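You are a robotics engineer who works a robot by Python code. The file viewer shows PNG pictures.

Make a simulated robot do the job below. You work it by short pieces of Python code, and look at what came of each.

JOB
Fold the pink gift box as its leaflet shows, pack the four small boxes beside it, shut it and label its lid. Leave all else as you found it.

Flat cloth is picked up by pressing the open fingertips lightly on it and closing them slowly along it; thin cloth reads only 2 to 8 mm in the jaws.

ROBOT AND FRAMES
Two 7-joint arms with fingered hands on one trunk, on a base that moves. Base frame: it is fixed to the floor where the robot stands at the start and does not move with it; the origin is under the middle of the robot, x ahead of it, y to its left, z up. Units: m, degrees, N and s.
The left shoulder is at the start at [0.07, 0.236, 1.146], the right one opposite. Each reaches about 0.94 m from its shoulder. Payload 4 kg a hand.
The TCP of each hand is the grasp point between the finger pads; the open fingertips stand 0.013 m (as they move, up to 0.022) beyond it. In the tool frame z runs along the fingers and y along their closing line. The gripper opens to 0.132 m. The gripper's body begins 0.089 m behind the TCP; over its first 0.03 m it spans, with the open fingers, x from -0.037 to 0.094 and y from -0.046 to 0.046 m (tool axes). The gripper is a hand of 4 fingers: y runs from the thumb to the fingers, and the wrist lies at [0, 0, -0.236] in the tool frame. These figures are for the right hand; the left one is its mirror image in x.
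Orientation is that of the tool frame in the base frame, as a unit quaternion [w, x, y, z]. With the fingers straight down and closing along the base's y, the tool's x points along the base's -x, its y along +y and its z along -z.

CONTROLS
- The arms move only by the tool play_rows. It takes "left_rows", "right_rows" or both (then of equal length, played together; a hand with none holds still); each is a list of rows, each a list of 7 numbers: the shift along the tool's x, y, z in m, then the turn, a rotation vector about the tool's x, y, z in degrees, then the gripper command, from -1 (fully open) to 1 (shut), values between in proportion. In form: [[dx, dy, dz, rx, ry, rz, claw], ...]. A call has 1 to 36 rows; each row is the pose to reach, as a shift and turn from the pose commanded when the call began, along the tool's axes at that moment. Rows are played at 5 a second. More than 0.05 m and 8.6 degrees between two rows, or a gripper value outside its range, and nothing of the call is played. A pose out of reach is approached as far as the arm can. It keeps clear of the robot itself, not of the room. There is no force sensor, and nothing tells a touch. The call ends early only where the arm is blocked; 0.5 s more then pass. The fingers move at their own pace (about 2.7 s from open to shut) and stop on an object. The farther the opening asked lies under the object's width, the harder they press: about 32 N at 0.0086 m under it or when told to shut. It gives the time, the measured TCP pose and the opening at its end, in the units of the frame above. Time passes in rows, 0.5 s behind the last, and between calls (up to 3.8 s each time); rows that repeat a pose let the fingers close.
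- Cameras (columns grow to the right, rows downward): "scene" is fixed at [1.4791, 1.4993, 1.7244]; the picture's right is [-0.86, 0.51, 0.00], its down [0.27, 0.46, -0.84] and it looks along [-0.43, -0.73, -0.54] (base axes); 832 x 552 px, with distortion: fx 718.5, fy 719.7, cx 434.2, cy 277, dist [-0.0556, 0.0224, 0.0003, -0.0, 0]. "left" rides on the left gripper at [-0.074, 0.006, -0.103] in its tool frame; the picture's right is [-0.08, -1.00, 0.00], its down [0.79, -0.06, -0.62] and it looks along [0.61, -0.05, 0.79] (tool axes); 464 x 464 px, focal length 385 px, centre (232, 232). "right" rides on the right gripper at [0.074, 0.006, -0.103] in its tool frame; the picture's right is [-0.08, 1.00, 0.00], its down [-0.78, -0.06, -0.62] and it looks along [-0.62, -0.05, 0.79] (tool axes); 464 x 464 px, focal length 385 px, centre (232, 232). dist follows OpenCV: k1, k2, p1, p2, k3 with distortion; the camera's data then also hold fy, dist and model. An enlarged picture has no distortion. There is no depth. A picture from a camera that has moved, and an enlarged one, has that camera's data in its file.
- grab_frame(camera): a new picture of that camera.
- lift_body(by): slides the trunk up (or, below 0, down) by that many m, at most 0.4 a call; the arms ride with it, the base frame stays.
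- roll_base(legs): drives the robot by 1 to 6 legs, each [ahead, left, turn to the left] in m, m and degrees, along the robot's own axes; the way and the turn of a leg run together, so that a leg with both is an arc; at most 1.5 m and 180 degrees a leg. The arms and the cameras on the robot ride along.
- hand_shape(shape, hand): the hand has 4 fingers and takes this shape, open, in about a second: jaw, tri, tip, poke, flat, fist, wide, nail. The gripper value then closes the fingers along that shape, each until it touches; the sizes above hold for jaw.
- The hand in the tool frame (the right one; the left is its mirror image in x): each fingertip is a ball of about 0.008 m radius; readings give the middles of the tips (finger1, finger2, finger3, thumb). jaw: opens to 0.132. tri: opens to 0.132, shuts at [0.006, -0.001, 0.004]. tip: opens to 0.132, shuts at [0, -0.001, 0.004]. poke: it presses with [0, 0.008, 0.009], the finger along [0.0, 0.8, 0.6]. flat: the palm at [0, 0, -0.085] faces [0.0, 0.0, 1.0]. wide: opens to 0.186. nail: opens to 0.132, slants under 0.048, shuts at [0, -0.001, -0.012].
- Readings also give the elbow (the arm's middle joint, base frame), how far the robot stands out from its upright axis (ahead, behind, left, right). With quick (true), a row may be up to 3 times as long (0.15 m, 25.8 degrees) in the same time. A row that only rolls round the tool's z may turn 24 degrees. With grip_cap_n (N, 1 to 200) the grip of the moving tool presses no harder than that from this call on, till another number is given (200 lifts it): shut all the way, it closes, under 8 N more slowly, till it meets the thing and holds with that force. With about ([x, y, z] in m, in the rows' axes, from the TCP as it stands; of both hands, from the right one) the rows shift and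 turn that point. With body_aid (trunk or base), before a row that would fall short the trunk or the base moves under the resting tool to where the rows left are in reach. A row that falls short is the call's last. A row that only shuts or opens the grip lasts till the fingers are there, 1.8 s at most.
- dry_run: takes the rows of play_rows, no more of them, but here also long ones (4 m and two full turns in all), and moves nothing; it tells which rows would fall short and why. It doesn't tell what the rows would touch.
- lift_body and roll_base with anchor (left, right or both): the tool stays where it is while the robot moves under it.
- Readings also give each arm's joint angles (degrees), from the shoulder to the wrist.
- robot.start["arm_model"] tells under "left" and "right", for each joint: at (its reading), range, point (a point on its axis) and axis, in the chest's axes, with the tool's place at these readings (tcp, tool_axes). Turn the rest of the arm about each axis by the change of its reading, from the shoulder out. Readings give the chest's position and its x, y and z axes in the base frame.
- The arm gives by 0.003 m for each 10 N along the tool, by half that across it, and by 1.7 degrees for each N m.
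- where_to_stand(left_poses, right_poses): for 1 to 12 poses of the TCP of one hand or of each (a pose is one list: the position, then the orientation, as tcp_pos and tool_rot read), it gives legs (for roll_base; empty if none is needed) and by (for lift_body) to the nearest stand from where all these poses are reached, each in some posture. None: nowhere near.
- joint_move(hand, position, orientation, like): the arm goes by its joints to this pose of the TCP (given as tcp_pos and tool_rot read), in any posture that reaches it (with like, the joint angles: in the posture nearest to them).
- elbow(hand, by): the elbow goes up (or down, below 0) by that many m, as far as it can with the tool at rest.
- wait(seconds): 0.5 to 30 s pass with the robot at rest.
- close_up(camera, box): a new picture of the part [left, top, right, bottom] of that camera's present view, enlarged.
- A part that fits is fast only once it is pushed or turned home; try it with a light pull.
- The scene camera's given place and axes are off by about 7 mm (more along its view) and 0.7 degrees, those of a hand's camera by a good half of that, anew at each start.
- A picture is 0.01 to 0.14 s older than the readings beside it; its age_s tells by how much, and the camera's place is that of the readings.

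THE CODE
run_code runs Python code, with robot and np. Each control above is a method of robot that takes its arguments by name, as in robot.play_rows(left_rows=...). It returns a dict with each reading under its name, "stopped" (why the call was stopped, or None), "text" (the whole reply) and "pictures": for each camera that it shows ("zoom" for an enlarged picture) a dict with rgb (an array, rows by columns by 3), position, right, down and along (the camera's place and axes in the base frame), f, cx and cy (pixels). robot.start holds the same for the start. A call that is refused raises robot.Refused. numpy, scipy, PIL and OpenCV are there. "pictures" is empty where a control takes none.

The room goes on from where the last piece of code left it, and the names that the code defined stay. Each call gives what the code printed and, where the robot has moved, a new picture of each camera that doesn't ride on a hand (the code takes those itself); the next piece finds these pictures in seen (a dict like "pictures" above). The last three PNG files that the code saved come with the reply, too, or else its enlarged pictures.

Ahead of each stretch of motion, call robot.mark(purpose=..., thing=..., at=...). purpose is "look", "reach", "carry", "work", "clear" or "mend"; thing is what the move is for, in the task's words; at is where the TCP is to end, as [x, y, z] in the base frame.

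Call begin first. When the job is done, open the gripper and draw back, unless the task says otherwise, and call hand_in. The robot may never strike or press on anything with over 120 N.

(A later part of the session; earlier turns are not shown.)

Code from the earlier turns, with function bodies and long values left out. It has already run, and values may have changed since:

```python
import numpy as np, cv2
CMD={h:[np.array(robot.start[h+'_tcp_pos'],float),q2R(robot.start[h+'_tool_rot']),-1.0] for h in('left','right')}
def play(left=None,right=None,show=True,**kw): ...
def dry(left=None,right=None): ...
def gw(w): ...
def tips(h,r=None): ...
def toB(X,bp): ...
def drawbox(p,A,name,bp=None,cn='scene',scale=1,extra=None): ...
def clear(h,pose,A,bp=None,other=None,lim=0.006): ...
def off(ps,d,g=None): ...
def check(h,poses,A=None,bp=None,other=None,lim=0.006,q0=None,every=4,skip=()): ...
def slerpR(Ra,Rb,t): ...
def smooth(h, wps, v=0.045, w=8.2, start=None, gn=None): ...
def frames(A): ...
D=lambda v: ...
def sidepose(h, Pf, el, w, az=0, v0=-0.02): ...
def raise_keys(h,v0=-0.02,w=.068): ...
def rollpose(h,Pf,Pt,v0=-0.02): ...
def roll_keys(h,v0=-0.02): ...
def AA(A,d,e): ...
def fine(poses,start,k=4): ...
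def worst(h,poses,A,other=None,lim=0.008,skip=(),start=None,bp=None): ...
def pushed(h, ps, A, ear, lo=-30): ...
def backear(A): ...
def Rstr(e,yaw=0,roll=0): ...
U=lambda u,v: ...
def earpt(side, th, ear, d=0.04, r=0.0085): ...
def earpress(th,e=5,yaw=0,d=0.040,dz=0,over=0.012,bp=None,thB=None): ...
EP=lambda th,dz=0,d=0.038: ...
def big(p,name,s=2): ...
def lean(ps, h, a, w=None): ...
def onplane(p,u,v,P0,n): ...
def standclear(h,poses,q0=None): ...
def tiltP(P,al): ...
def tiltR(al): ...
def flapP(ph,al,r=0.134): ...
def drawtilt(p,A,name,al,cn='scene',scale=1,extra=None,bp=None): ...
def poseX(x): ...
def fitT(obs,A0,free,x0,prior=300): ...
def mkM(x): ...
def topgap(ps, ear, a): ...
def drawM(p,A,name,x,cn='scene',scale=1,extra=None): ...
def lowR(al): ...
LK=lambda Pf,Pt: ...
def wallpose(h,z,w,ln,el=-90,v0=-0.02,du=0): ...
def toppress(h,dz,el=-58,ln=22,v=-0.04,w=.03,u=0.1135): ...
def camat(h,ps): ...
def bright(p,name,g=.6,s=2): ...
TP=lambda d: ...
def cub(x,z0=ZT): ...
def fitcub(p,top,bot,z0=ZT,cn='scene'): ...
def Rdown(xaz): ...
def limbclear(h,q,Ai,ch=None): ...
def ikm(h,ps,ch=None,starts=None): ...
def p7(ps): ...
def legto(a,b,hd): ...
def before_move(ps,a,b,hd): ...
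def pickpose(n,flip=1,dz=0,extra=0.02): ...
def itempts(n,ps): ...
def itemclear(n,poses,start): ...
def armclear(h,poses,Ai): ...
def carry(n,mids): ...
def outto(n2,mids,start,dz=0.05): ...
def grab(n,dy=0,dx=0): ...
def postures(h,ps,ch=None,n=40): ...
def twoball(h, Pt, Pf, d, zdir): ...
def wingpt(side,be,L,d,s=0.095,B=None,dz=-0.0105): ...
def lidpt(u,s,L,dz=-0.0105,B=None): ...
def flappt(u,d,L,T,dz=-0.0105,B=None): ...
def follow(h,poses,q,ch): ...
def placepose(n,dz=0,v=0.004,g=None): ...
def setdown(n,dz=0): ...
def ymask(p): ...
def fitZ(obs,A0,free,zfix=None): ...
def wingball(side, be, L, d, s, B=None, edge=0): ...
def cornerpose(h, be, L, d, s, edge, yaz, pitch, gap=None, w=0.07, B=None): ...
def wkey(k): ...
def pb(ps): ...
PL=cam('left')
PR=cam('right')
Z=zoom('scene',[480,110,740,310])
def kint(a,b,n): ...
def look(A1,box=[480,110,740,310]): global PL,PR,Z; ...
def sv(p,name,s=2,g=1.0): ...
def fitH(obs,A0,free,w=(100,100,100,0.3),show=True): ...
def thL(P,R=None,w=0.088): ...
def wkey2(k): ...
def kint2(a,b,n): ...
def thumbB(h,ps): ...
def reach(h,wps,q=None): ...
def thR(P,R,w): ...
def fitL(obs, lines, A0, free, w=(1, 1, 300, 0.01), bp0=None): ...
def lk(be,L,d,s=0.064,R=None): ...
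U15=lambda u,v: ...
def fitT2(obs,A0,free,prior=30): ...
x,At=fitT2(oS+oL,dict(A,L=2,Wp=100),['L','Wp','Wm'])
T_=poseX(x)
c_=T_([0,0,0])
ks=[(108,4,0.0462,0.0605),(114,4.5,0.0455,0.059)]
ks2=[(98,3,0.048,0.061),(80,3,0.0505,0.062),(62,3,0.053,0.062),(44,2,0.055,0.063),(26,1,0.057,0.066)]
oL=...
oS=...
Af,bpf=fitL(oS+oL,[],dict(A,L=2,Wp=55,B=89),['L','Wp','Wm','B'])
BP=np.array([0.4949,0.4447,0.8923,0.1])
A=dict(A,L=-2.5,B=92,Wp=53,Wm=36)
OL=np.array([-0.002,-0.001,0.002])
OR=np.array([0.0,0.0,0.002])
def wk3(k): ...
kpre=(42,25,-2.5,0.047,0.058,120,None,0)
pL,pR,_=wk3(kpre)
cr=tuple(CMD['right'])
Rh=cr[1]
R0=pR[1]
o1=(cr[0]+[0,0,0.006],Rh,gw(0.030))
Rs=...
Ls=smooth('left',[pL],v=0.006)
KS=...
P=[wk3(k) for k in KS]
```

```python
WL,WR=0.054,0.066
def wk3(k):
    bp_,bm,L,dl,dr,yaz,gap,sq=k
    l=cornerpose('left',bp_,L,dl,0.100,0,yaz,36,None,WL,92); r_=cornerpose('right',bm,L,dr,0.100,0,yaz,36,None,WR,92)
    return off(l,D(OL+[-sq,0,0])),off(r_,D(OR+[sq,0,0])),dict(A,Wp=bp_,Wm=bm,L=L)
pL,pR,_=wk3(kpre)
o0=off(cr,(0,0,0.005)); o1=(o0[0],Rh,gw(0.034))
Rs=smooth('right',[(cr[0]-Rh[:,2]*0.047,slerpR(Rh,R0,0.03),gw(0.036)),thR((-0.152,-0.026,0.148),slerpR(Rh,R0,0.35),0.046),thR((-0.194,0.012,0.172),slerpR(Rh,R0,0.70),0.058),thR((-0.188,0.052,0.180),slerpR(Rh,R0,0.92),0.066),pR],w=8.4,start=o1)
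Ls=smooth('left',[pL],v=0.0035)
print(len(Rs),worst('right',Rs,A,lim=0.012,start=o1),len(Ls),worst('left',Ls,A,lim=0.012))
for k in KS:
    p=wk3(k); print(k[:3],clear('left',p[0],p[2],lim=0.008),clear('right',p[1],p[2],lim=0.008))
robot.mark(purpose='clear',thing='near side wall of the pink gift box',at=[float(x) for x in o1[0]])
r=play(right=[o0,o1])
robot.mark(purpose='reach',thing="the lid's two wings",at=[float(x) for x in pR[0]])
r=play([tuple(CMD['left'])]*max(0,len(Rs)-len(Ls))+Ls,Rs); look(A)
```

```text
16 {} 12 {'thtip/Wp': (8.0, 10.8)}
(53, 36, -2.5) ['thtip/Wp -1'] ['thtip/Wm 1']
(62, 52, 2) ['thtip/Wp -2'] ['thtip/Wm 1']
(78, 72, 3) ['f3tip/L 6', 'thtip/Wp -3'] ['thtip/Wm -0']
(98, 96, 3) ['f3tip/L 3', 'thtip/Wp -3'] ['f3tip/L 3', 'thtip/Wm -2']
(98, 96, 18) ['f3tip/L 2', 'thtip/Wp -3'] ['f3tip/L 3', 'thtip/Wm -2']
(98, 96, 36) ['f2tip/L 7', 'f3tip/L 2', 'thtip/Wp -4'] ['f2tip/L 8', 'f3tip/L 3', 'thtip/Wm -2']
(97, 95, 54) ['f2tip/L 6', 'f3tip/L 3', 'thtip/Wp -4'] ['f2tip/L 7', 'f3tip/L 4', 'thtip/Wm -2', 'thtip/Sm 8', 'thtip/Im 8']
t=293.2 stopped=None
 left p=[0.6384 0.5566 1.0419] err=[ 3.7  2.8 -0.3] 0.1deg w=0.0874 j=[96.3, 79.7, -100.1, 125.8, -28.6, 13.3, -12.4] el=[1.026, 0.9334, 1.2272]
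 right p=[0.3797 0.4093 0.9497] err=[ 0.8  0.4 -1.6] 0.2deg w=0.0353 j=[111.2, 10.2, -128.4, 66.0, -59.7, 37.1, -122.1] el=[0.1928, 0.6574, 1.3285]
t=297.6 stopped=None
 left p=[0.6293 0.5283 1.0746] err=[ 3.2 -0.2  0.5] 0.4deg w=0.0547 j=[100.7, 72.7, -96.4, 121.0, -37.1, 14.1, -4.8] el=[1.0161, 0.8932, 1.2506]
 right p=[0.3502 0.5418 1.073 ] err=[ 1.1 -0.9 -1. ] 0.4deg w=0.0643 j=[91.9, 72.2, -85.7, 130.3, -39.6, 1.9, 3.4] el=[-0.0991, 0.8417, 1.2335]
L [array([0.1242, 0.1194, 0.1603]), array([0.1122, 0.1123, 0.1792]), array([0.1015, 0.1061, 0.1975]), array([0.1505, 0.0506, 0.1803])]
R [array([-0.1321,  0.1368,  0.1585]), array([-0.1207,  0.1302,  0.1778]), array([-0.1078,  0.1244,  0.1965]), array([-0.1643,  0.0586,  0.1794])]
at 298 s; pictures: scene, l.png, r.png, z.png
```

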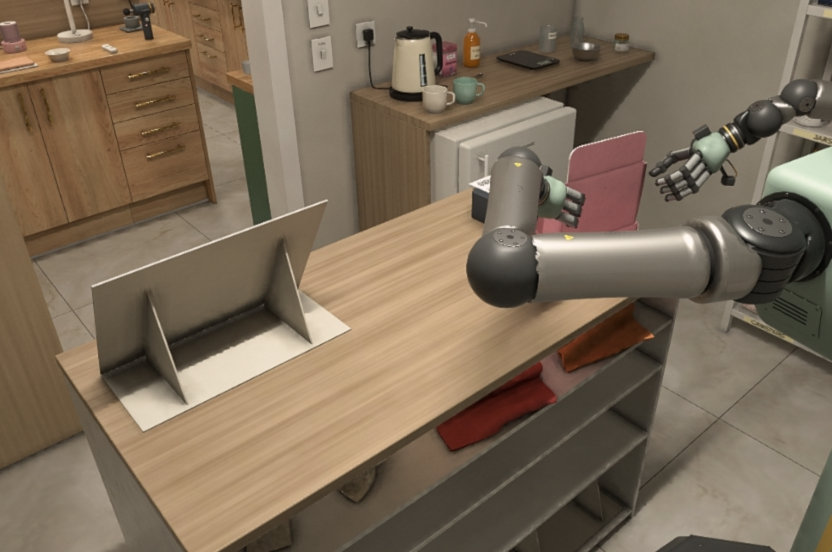

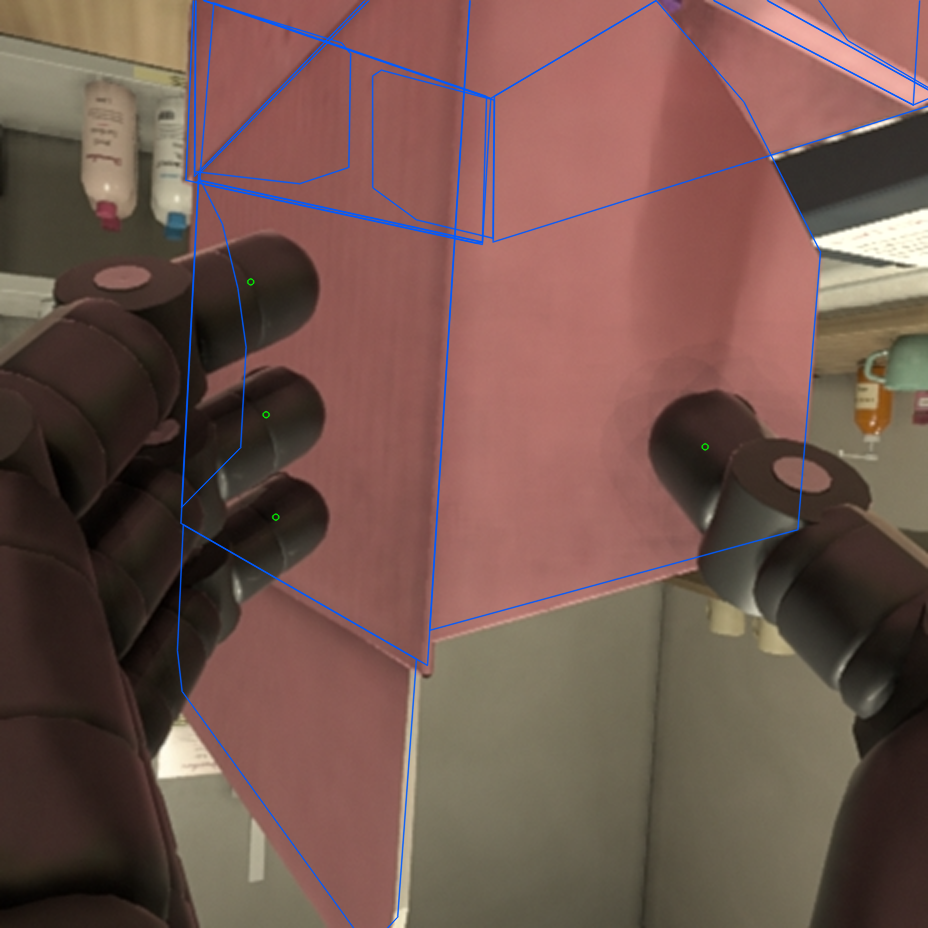

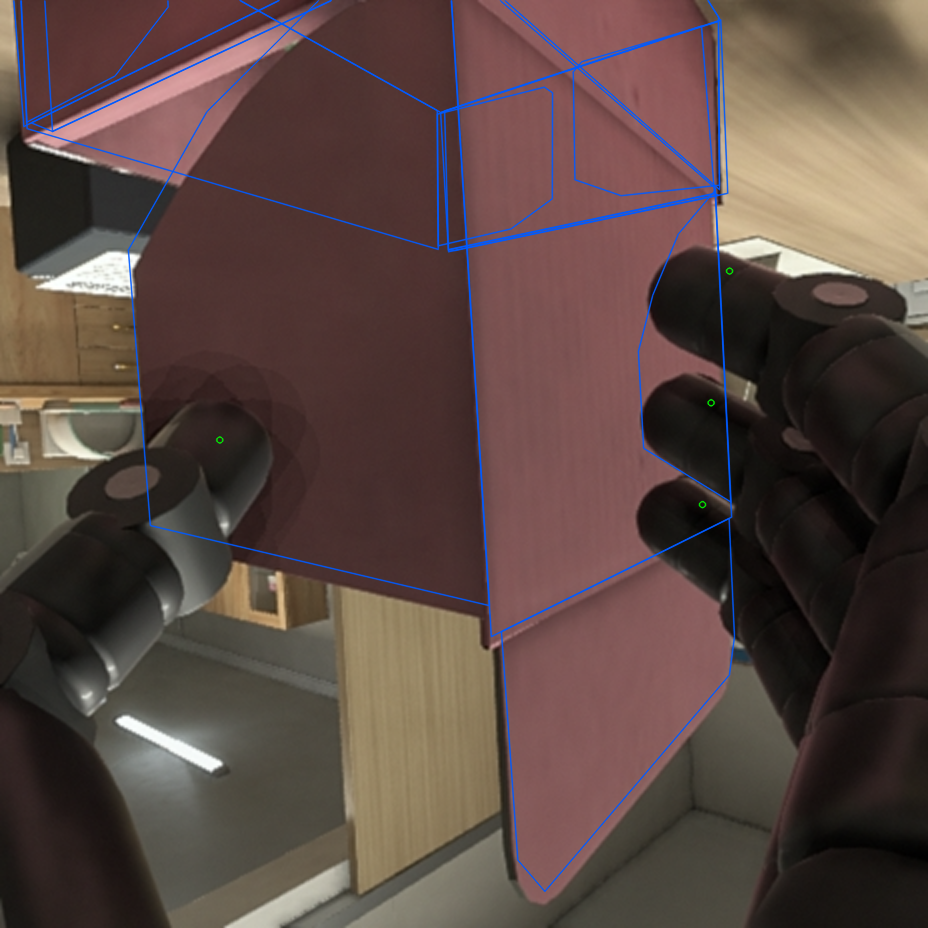

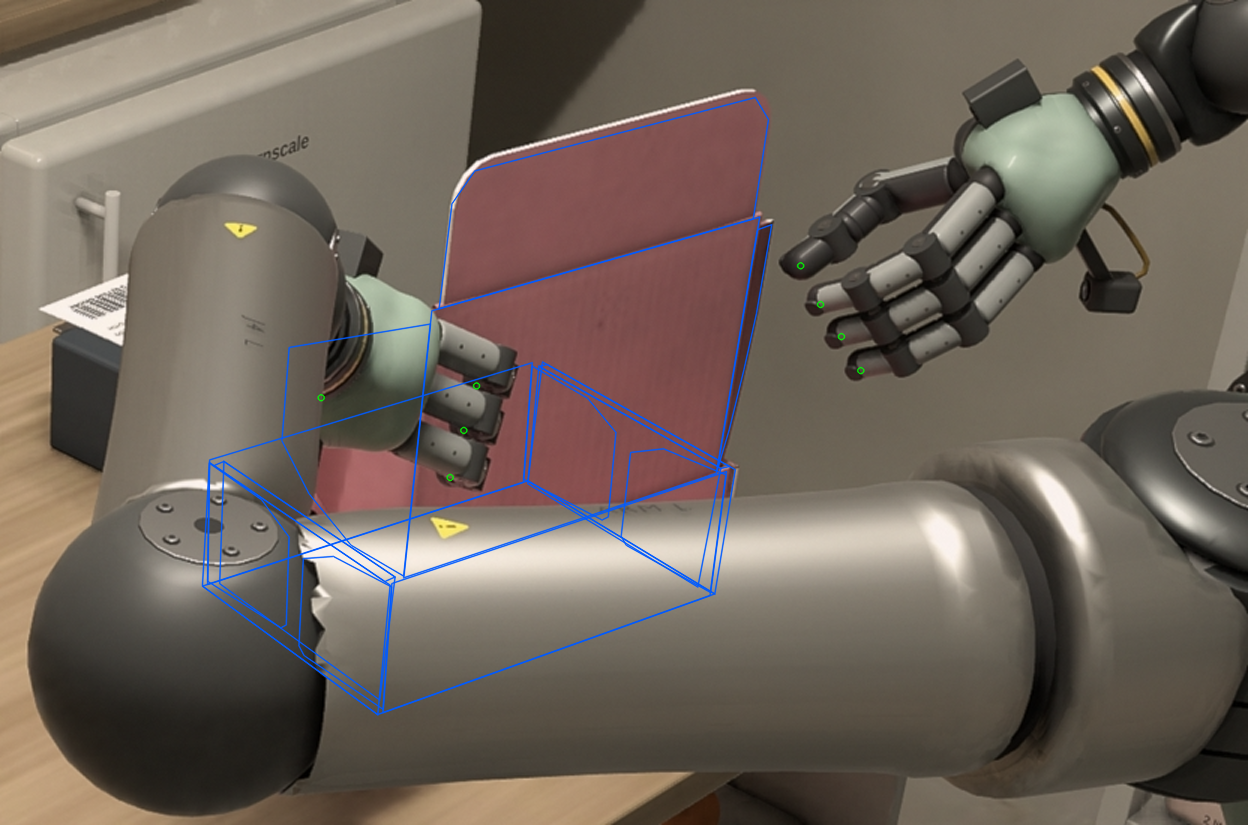

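```python
ks=[KS[0]]+kint2(KS[0],KS[1],2)+kint2(KS[1],KS[2],2)
P=[wk3(k) for k in ks]; Ls=[p[0] for p in P]; Rs=[p[1] for p in P]
robot.mark(purpose='work',thing="fold both of the lid's wings in",at=[float(x) for x in Ls[-1][0]])
r=play(Ls,Rs); look(P[-1][2])
```

```text
t=299.1 stopped=None
 left p=[0.6022 0.5031 1.0737] err=[1.  0.6 1.3] 0.4deg w=0.0542 j=[100.1, 65.0, -95.9, 115.1, -38.9, 15.1, -0.7] el=[0.9955, 0.8502, 1.2558]
 right p=[0.3838 0.4979 1.0701] err=[ 2.1 -1.7 -1.8] 0.3deg w=0.0674 j=[92.2, 61.4, -86.3, 120.0, -41.9, 3.1, 5.9] el=[-0.0649, 0.7858, 1.2427]
L [array([0.097 , 0.0958, 0.1622]), array([0.085 , 0.0872, 0.1805]), array([0.0742, 0.0796, 0.1982]), array([0.1228, 0.0247, 0.1766])]
R [array([-0.0984,  0.0942,  0.1583]), array([-0.0867,  0.0874,  0.1767]), array([-0.0742,  0.0793,  0.1952]), array([-0.1302,  0.0145,  0.1736])]
at 299 s; pictures: scene, l.png, r.png, z.png
```

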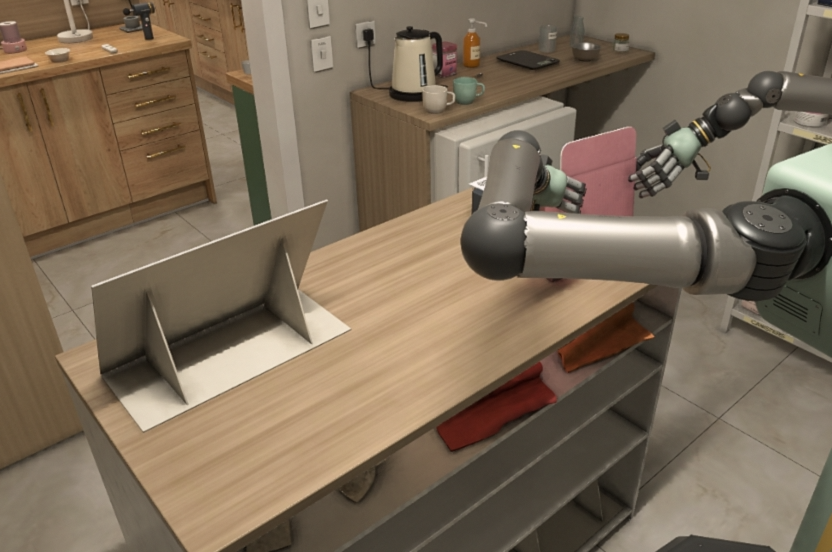

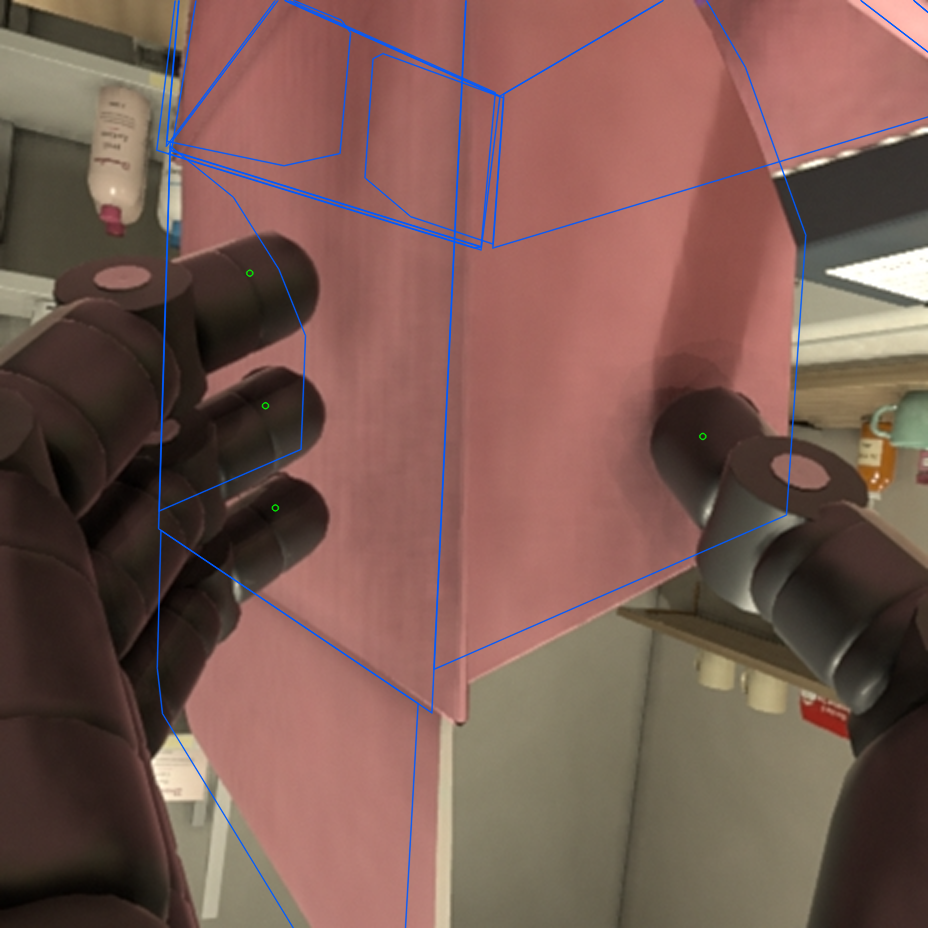

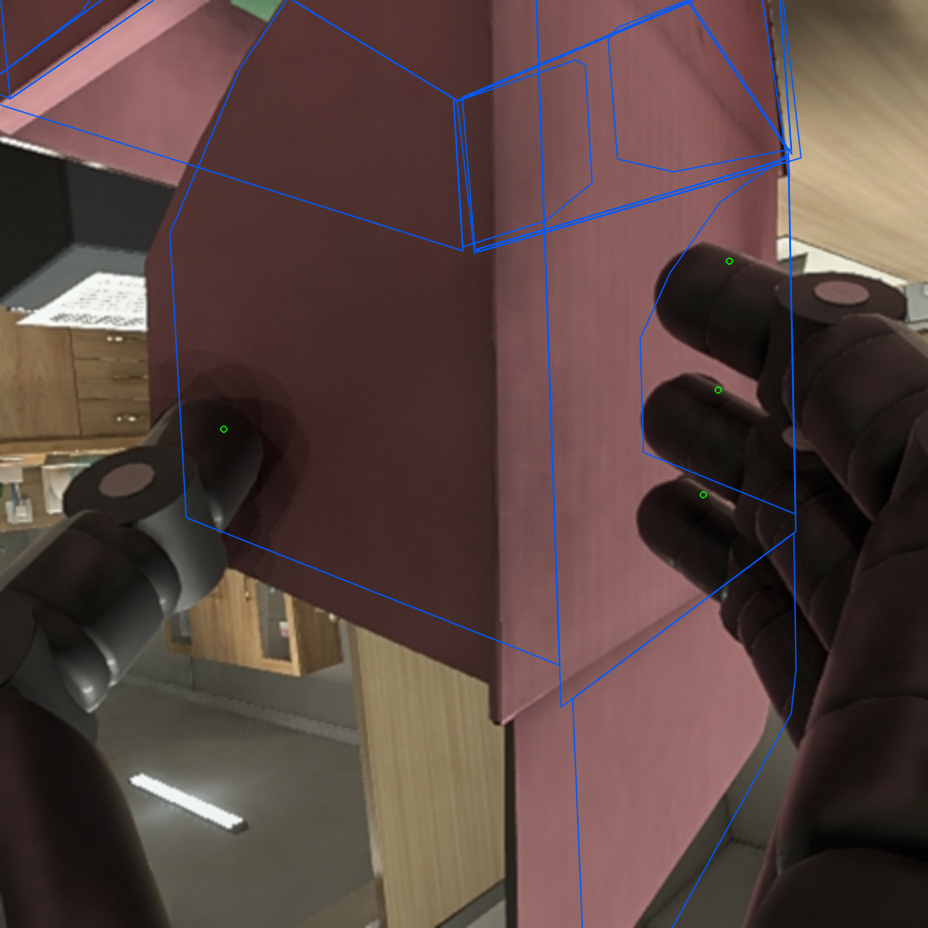

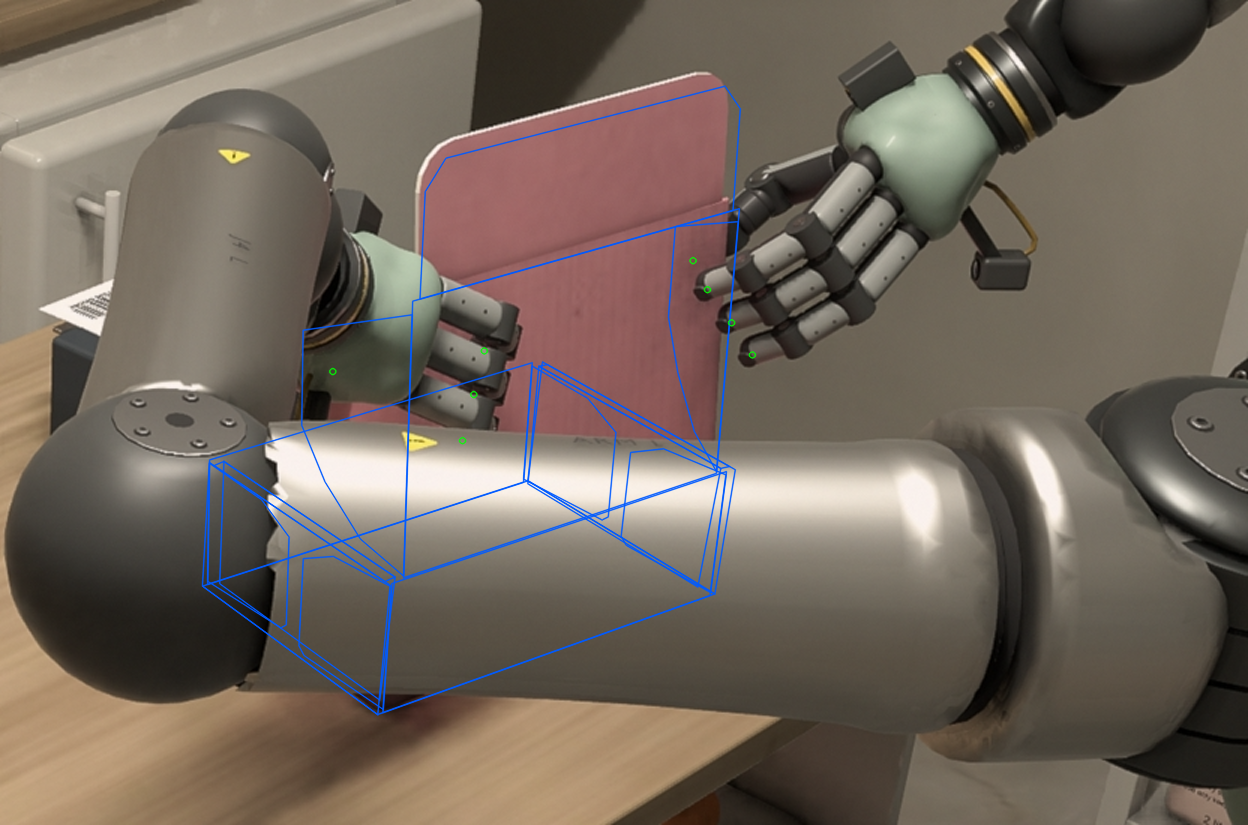

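```python
oL=[('left',PL,k,i,*U(u,v)) for k,i,u,v in [('L',2,462,721),('Wp',5,468,683),('Wp',3,797,247),('B',3,181,150)]]
lL=[('left',PL,'Wp',5,4,*U(695,565)),('left',PL,'Wp',3,4,*U(790,425)),('left',PL,'L',3,2,*U(270,600)),('left',PL,'F',3,2,*U(778,175)),('left',PL,'F',3,2,*U(925,131))]
oR=[('right',PR,k,i,*U(u,v)) for k,i,u,v in [('L',3,499,722),('Wm',5,490,684),('Wm',3,146,262),('B',2,779,173)]]
lR=[('right',PR,'Wm',5,4,*U(232,568)),('right',PR,'Wm',3,4,*U(150,430)),('right',PR,'L',3,2,*U(700,602)),('right',PR,'F',3,2,*U(5,138)),('right',PR,'F',3,2,*U(175,186))]
oS=[('scene',Z,k,i,*U15(u,v)) for k,i,u,v in [('L',3,729,199),('T',3,450,138),('T',4,708,73)]]
Af,bpf=fitL(oS+oL+oR,lL+lR,dict(A,L=5,Wp=80,Wm=70),['L','Wp','Wm'],w=(1,1,100,0.01))
AL,bpL=fitL(oL,lL,Af,['L','Wp'],w=(100,100,100,0.3),bp0=bpf); AR,bpR=fitL(oR,lR,Af,['L','Wm'],w=(100,100,100,0.3),bp0=bpf)
for k,h,A_,bp_ in (('Wp','left',Af,bpf),('Wp','left',AL,bpL),('Wm','right',Af,bpf),('Wm','right',AR,bpR)):
    t=tips(h)[3]; print(k,np.round(np.linalg.inv(frames(A_)[k])@np.r_[toB(t,bp_),1],4))
drawbox(PL,Af,'l.png',bp=bpf,cn='left',scale=2); drawbox(PR,Af,'r.png',bp=bpf,cn='right',scale=2)
```

```text
{'L': 4.2, 'Wp': 80.6, 'Wm': 74.2} [0.4935 0.4393 0.8957 1.1177] d [-1.4 -5.4  3.4] res [-0.1 -2.2 -5.7  3.6  2.4 -0.4 -1.1  0.3 -1.9 -0.3  0.4  1.7  0.8  5.6  0.4  0.5  1.8  0.  -0.5 -1.1  1.4 -4.7 -0.1 -0.1  1.5 -1.6 -2.3 -0.9  0.5
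  1.5  2.1  2.2]
{'L': 3.1, 'Wp': 84.5} [0.498  0.44   0.8938 0.2869] d [ 3.1 -4.7  1.5] res [ 0.3  0.8 -0.4 -0.1  0.7  1.4 -0.3  0.8  0.  -0.4  0.7  1.1  0.3]
{'L': 5.2, 'Wm': 71.7} [0.497  0.438  0.8977 0.7958] d [ 2.  -6.7  5.4] res [-0.4  0.6  1.2  0.4 -0.3  0.1  0.1 -0.6 -0.2  0.2  2.  -0.5 -0.1]
Wp [ 0.1461  0.2553 -0.0111  1.    ]
Wp [ 0.1454  0.2563 -0.0087  1.    ]
Wm [-0.1539  0.2529 -0.0086  1.    ]
Wm [-0.1533  0.2516 -0.0106  1.    ]
at 299 s; pictures: l.png, r.png
```

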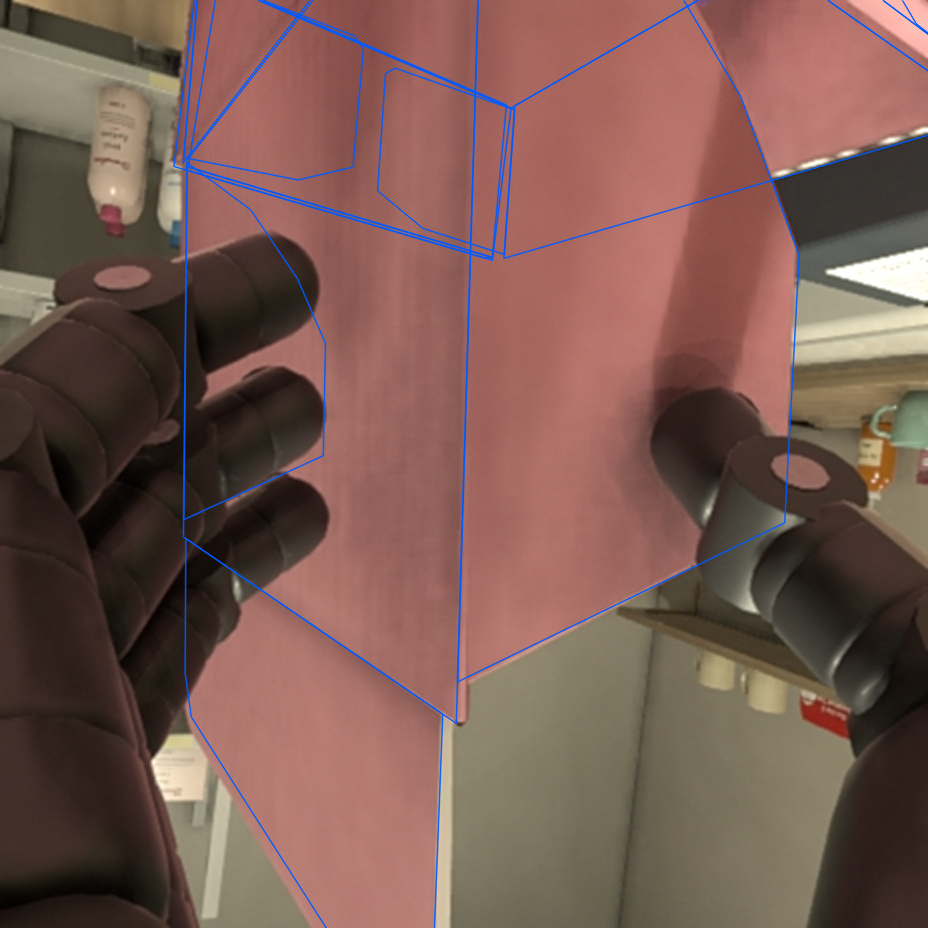

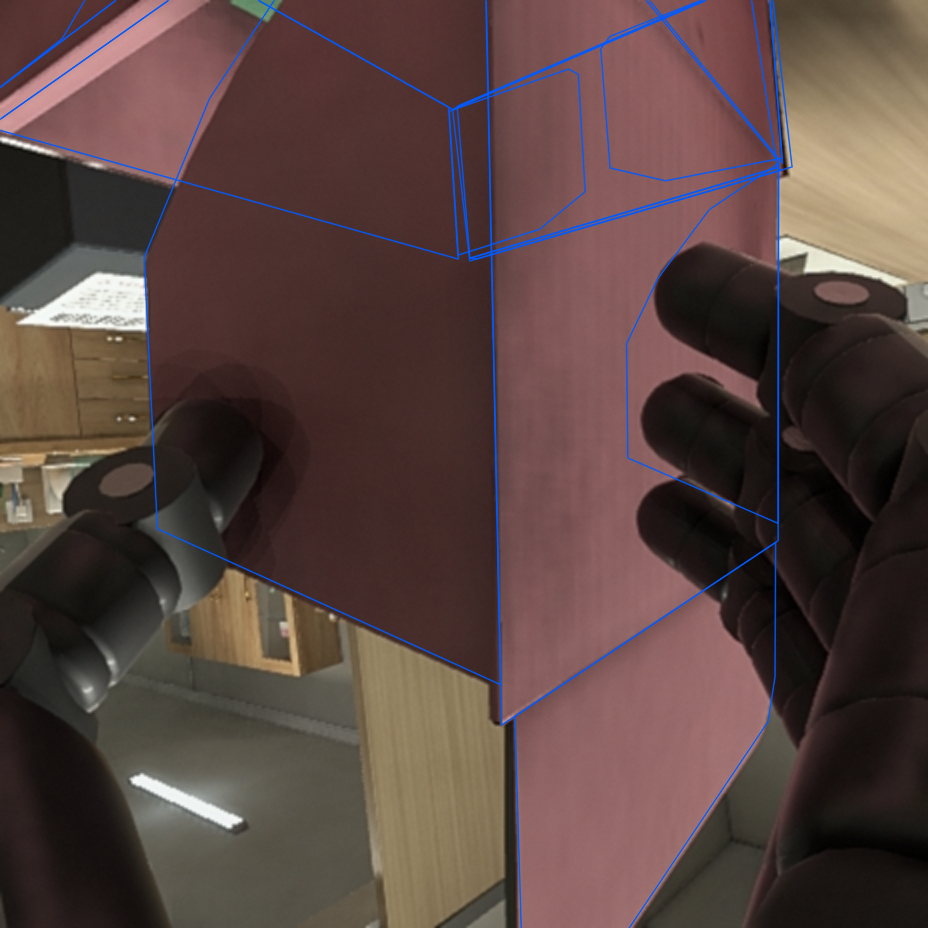

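```python
BP=np.array([0.4955,0.4392,0.8923,0.7]); A=dict(A,L=4,Wp=82,Wm=73)
OL=thumbB('left',CMD['left'])-wingball('p',82,4,0.038,0.100,92); OR=thumbB('right',CMD['right'])-wingball('m',73,4,0.046,0.099,92); print(OL,OR)
k0=(82,73,4,0.038,0.046,120,None,0); k1=(100,98,8,0.0355,0.0425,122,None,0.001); k2=(100,98,15,0.0355,0.0425,123,None,0.001)
ks=kint2(k0,k1,3)+[k2]; P=[wk3(k) for k in ks]; Ls=[p[0] for p in P]; Rs=[p[1] for p in P]
for k,p in zip(ks,P): print(thumbB('left',p[0]),thumbB('right',p[1]),clear('left',p[0],p[2],lim=0.012),clear('right',p[1],p[2],lim=0.012))
r=play(Ls,Rs); look(P[-1][2])
```

```text
[-0.0006  0.0007  0.0024] [-0.0019  0.0003  0.0032]
[0.1174 0.0262 0.1743] [-0.1252  0.0198  0.1744] ['f3tip/L 11', 'thtip/Wp 1'] ['thtip/Wm 3']
[0.1132 0.0239 0.1731] [-0.1185  0.017   0.1729] ['f3tip/L 10', 'thtip/Wp 0'] ['thtip/Wm 3']
[0.1091 0.022  0.172 ] [-0.1119  0.015   0.1716] ['f3tip/L 10', 'thtip/Wp -0'] ['thtip/Wm 2']
[0.1091 0.0112 0.1648] [-0.1119  0.0044  0.1636] ['f3tip/L 10', 'thtip/Wp -0'] ['thtip/Wm 2']
t=300.4 stopped=None
 left p=[0.5884 0.4823 1.0671] err=[ 1.5 -0.3  0.6] 0.5deg w=0.0550 j=[100.4, 58.0, -95.2, 108.5, -43.6, 17.6, 7.3] el=[0.974, 0.817, 1.2691]
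 right p=[0.4017 0.4756 1.0651] err=[-1.9 -2.8 -1.3] 0.3deg w=0.0647 j=[93.3, 53.7, -85.9, 111.2, -47.3, 7.9, 13.0] el=[-0.0334, 0.747, 1.2467]
L [array([0.0812, 0.0815, 0.1616]), array([0.0697, 0.0697, 0.1783]), array([0.0592, 0.0589, 0.1945]), array([0.1112, 0.0106, 0.1656])]
R [array([-0.0784,  0.0802,  0.16  ]), array([-0.0672,  0.0699,  0.1771]), array([-0.0553,  0.0583,  0.1939]), array([-0.1146,  0.0021,  0.1629])]
at 301 s; pictures: scene, l.png, r.png, z.png
```

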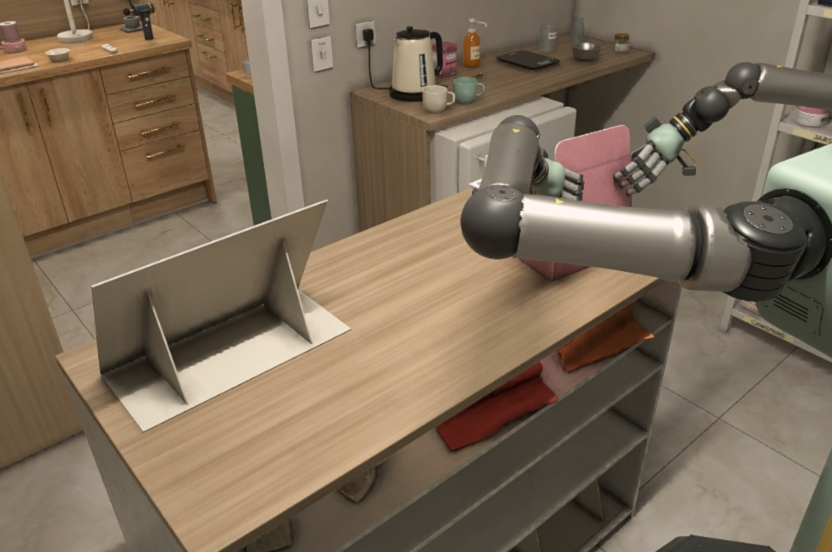

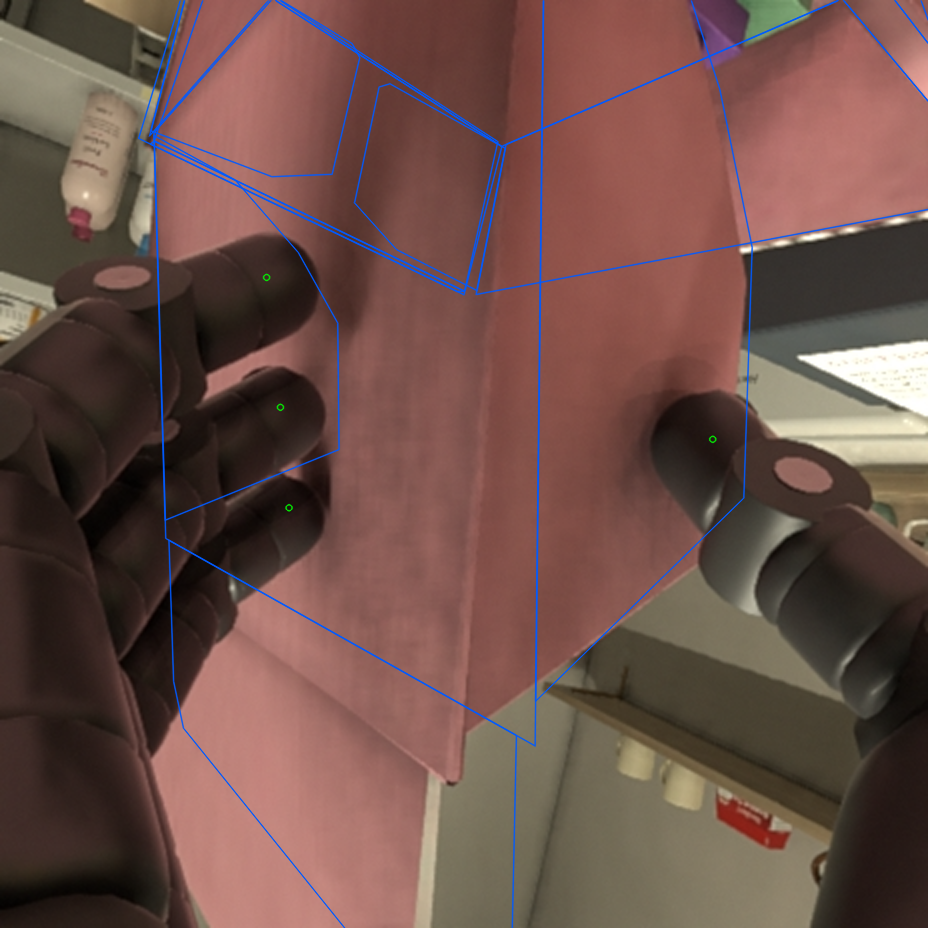

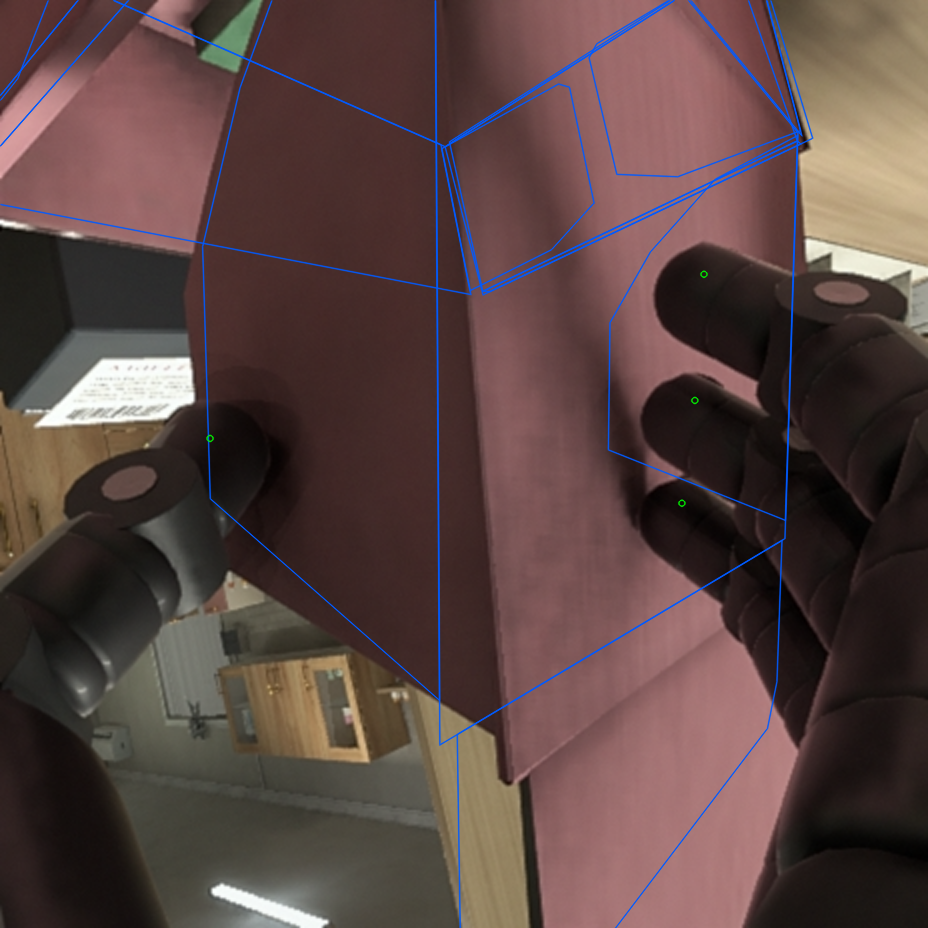

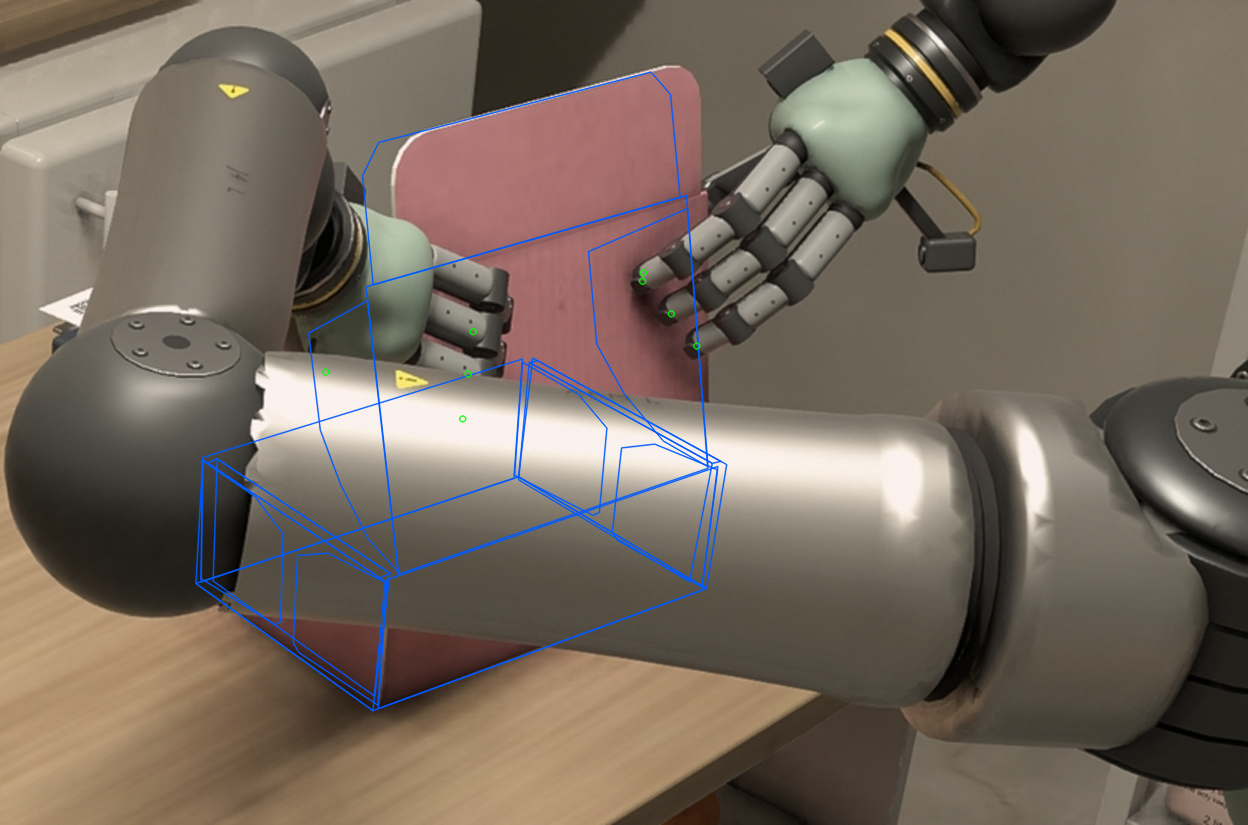

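```python
oL=[('left',PL,k,i,*U(u,v)) for k,i,u,v in [('L',2,454,782),('Wp',5,466,734),('Wp',3,745,285),('B',3,152,143)]]
lL=[('left',PL,'Wp',5,4,*U(697,563)),('left',PL,'Wp',3,4,*U(737,385)),('left',PL,'L',3,2,*U(240,632)),('left',PL,'F',3,2,*U(742,249)),('left',PL,'F',3,2,*U(925,215))]
oR=[('right',PR,k,i,*U(u,v)) for k,i,u,v in [('L',3,509,782),('Wm',5,496,735),('Wm',3,185,297),('B',2,800,150)]]
lR=[('right',PR,'Wm',5,4,*U(230,568)),('right',PR,'Wm',3,4,*U(196,398)),('right',PR,'L',3,2,*U(720,630)),('right',PR,'F',3,2,*U(3,222)),('right',PR,'F',3,2,*U(190,256))]
oS=[('scene',Z,k,i,*U15(u,v)) for k,i,u,v in [('L',3,706,192),('floor',2,379,706)]]
Af,bpf=fitL(oS+oL+oR,lL+lR,dict(A,L=10,Wp=100,Wm=98),['L','Wp','Wm'],w=(1,1,100,0.01))
AL,bpL=fitL(oL,lL,Af,['L','Wp'],w=(100,100,100,0.3),bp0=bpf); AR,bpR=fitL(oR,lR,Af,['L','Wm'],w=(100,100,100,0.3),bp0=bpf)
for k,h,A_,bp_ in (('Wp','left',Af,bpf),('Wp','left',AL,bpL),('Wm','right',Af,bpf),('Wm','right',AR,bpR)):
    t=tips(h); print(k,np.round(np.linalg.inv(frames(A_)[k])@np.r_[toB(t[3],bp_),1],4),'f3',np.round(np.linalg.inv(frames(A_)['L'])@np.r_[toB(t[2],bp_),1],4))
drawbox(PL,Af,'l.png',bp=bpf,cn='left',scale=2); drawbox(PR,Af,'r.png',bp=bpf,cn='right',scale=2); drawbox(Z,Af,'z.png',bp=bpf,scale=1.5)
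```

```text
{'L': 9.5, 'Wp': 96.9, 'Wm': 92.1} [0.4951 0.4379 0.895  1.2412] d [-0.4 -1.3  2.7] res [-0.8 -0.6 -2.5 -0.5 -0.4  0.2 -1.6  0.1  0.1  0.2  0.4  1.3 -0.2  0.8  1.1  0.5  0.1 -2.1  1.  -3.7 -0.1 -0.1  1.  -1.8 -2.1 -0.4 -0.1  0.3  1.2
  1.7]
{'L': 9.2, 'Wp': 98.1} [0.4972 0.4386 0.8943 1.0754] d [ 1.7 -0.6  2. ] res [ 0.1  0.5 -1.1  0.3  0.2 -0.5  0.1 -0.8  0.1 -0.2  0.8 -0.4 -0.5]
{'L': 9.8, 'Wm': 90.5} [0.4985 0.4361 0.8959 1.2286] d [ 2.9 -3.2  3.6] res [-0.5  0.2  1.   0.2  0.2 -0.6 -0.2 -0.5  0.  -0.2  0.7 -0.9 -0.1]
Wp [ 0.1524  0.2515 -0.0097  1.    ] f3 [ 0.0602  0.2701 -0.0079  1.    ]
Wp [ 0.1531  0.252  -0.0086  1.    ] f3 [ 0.0579  0.2709 -0.007   1.    ]
Wm [-0.1597  0.2502 -0.0085  1.    ] f3 [-0.0543  0.2694 -0.0083  1.    ]
Wm [-0.1577  0.2491 -0.0104  1.    ] f3 [-0.0576  0.2681 -0.0106  1.    ]
at 301 s; pictures: l.png, r.png, z.png
```

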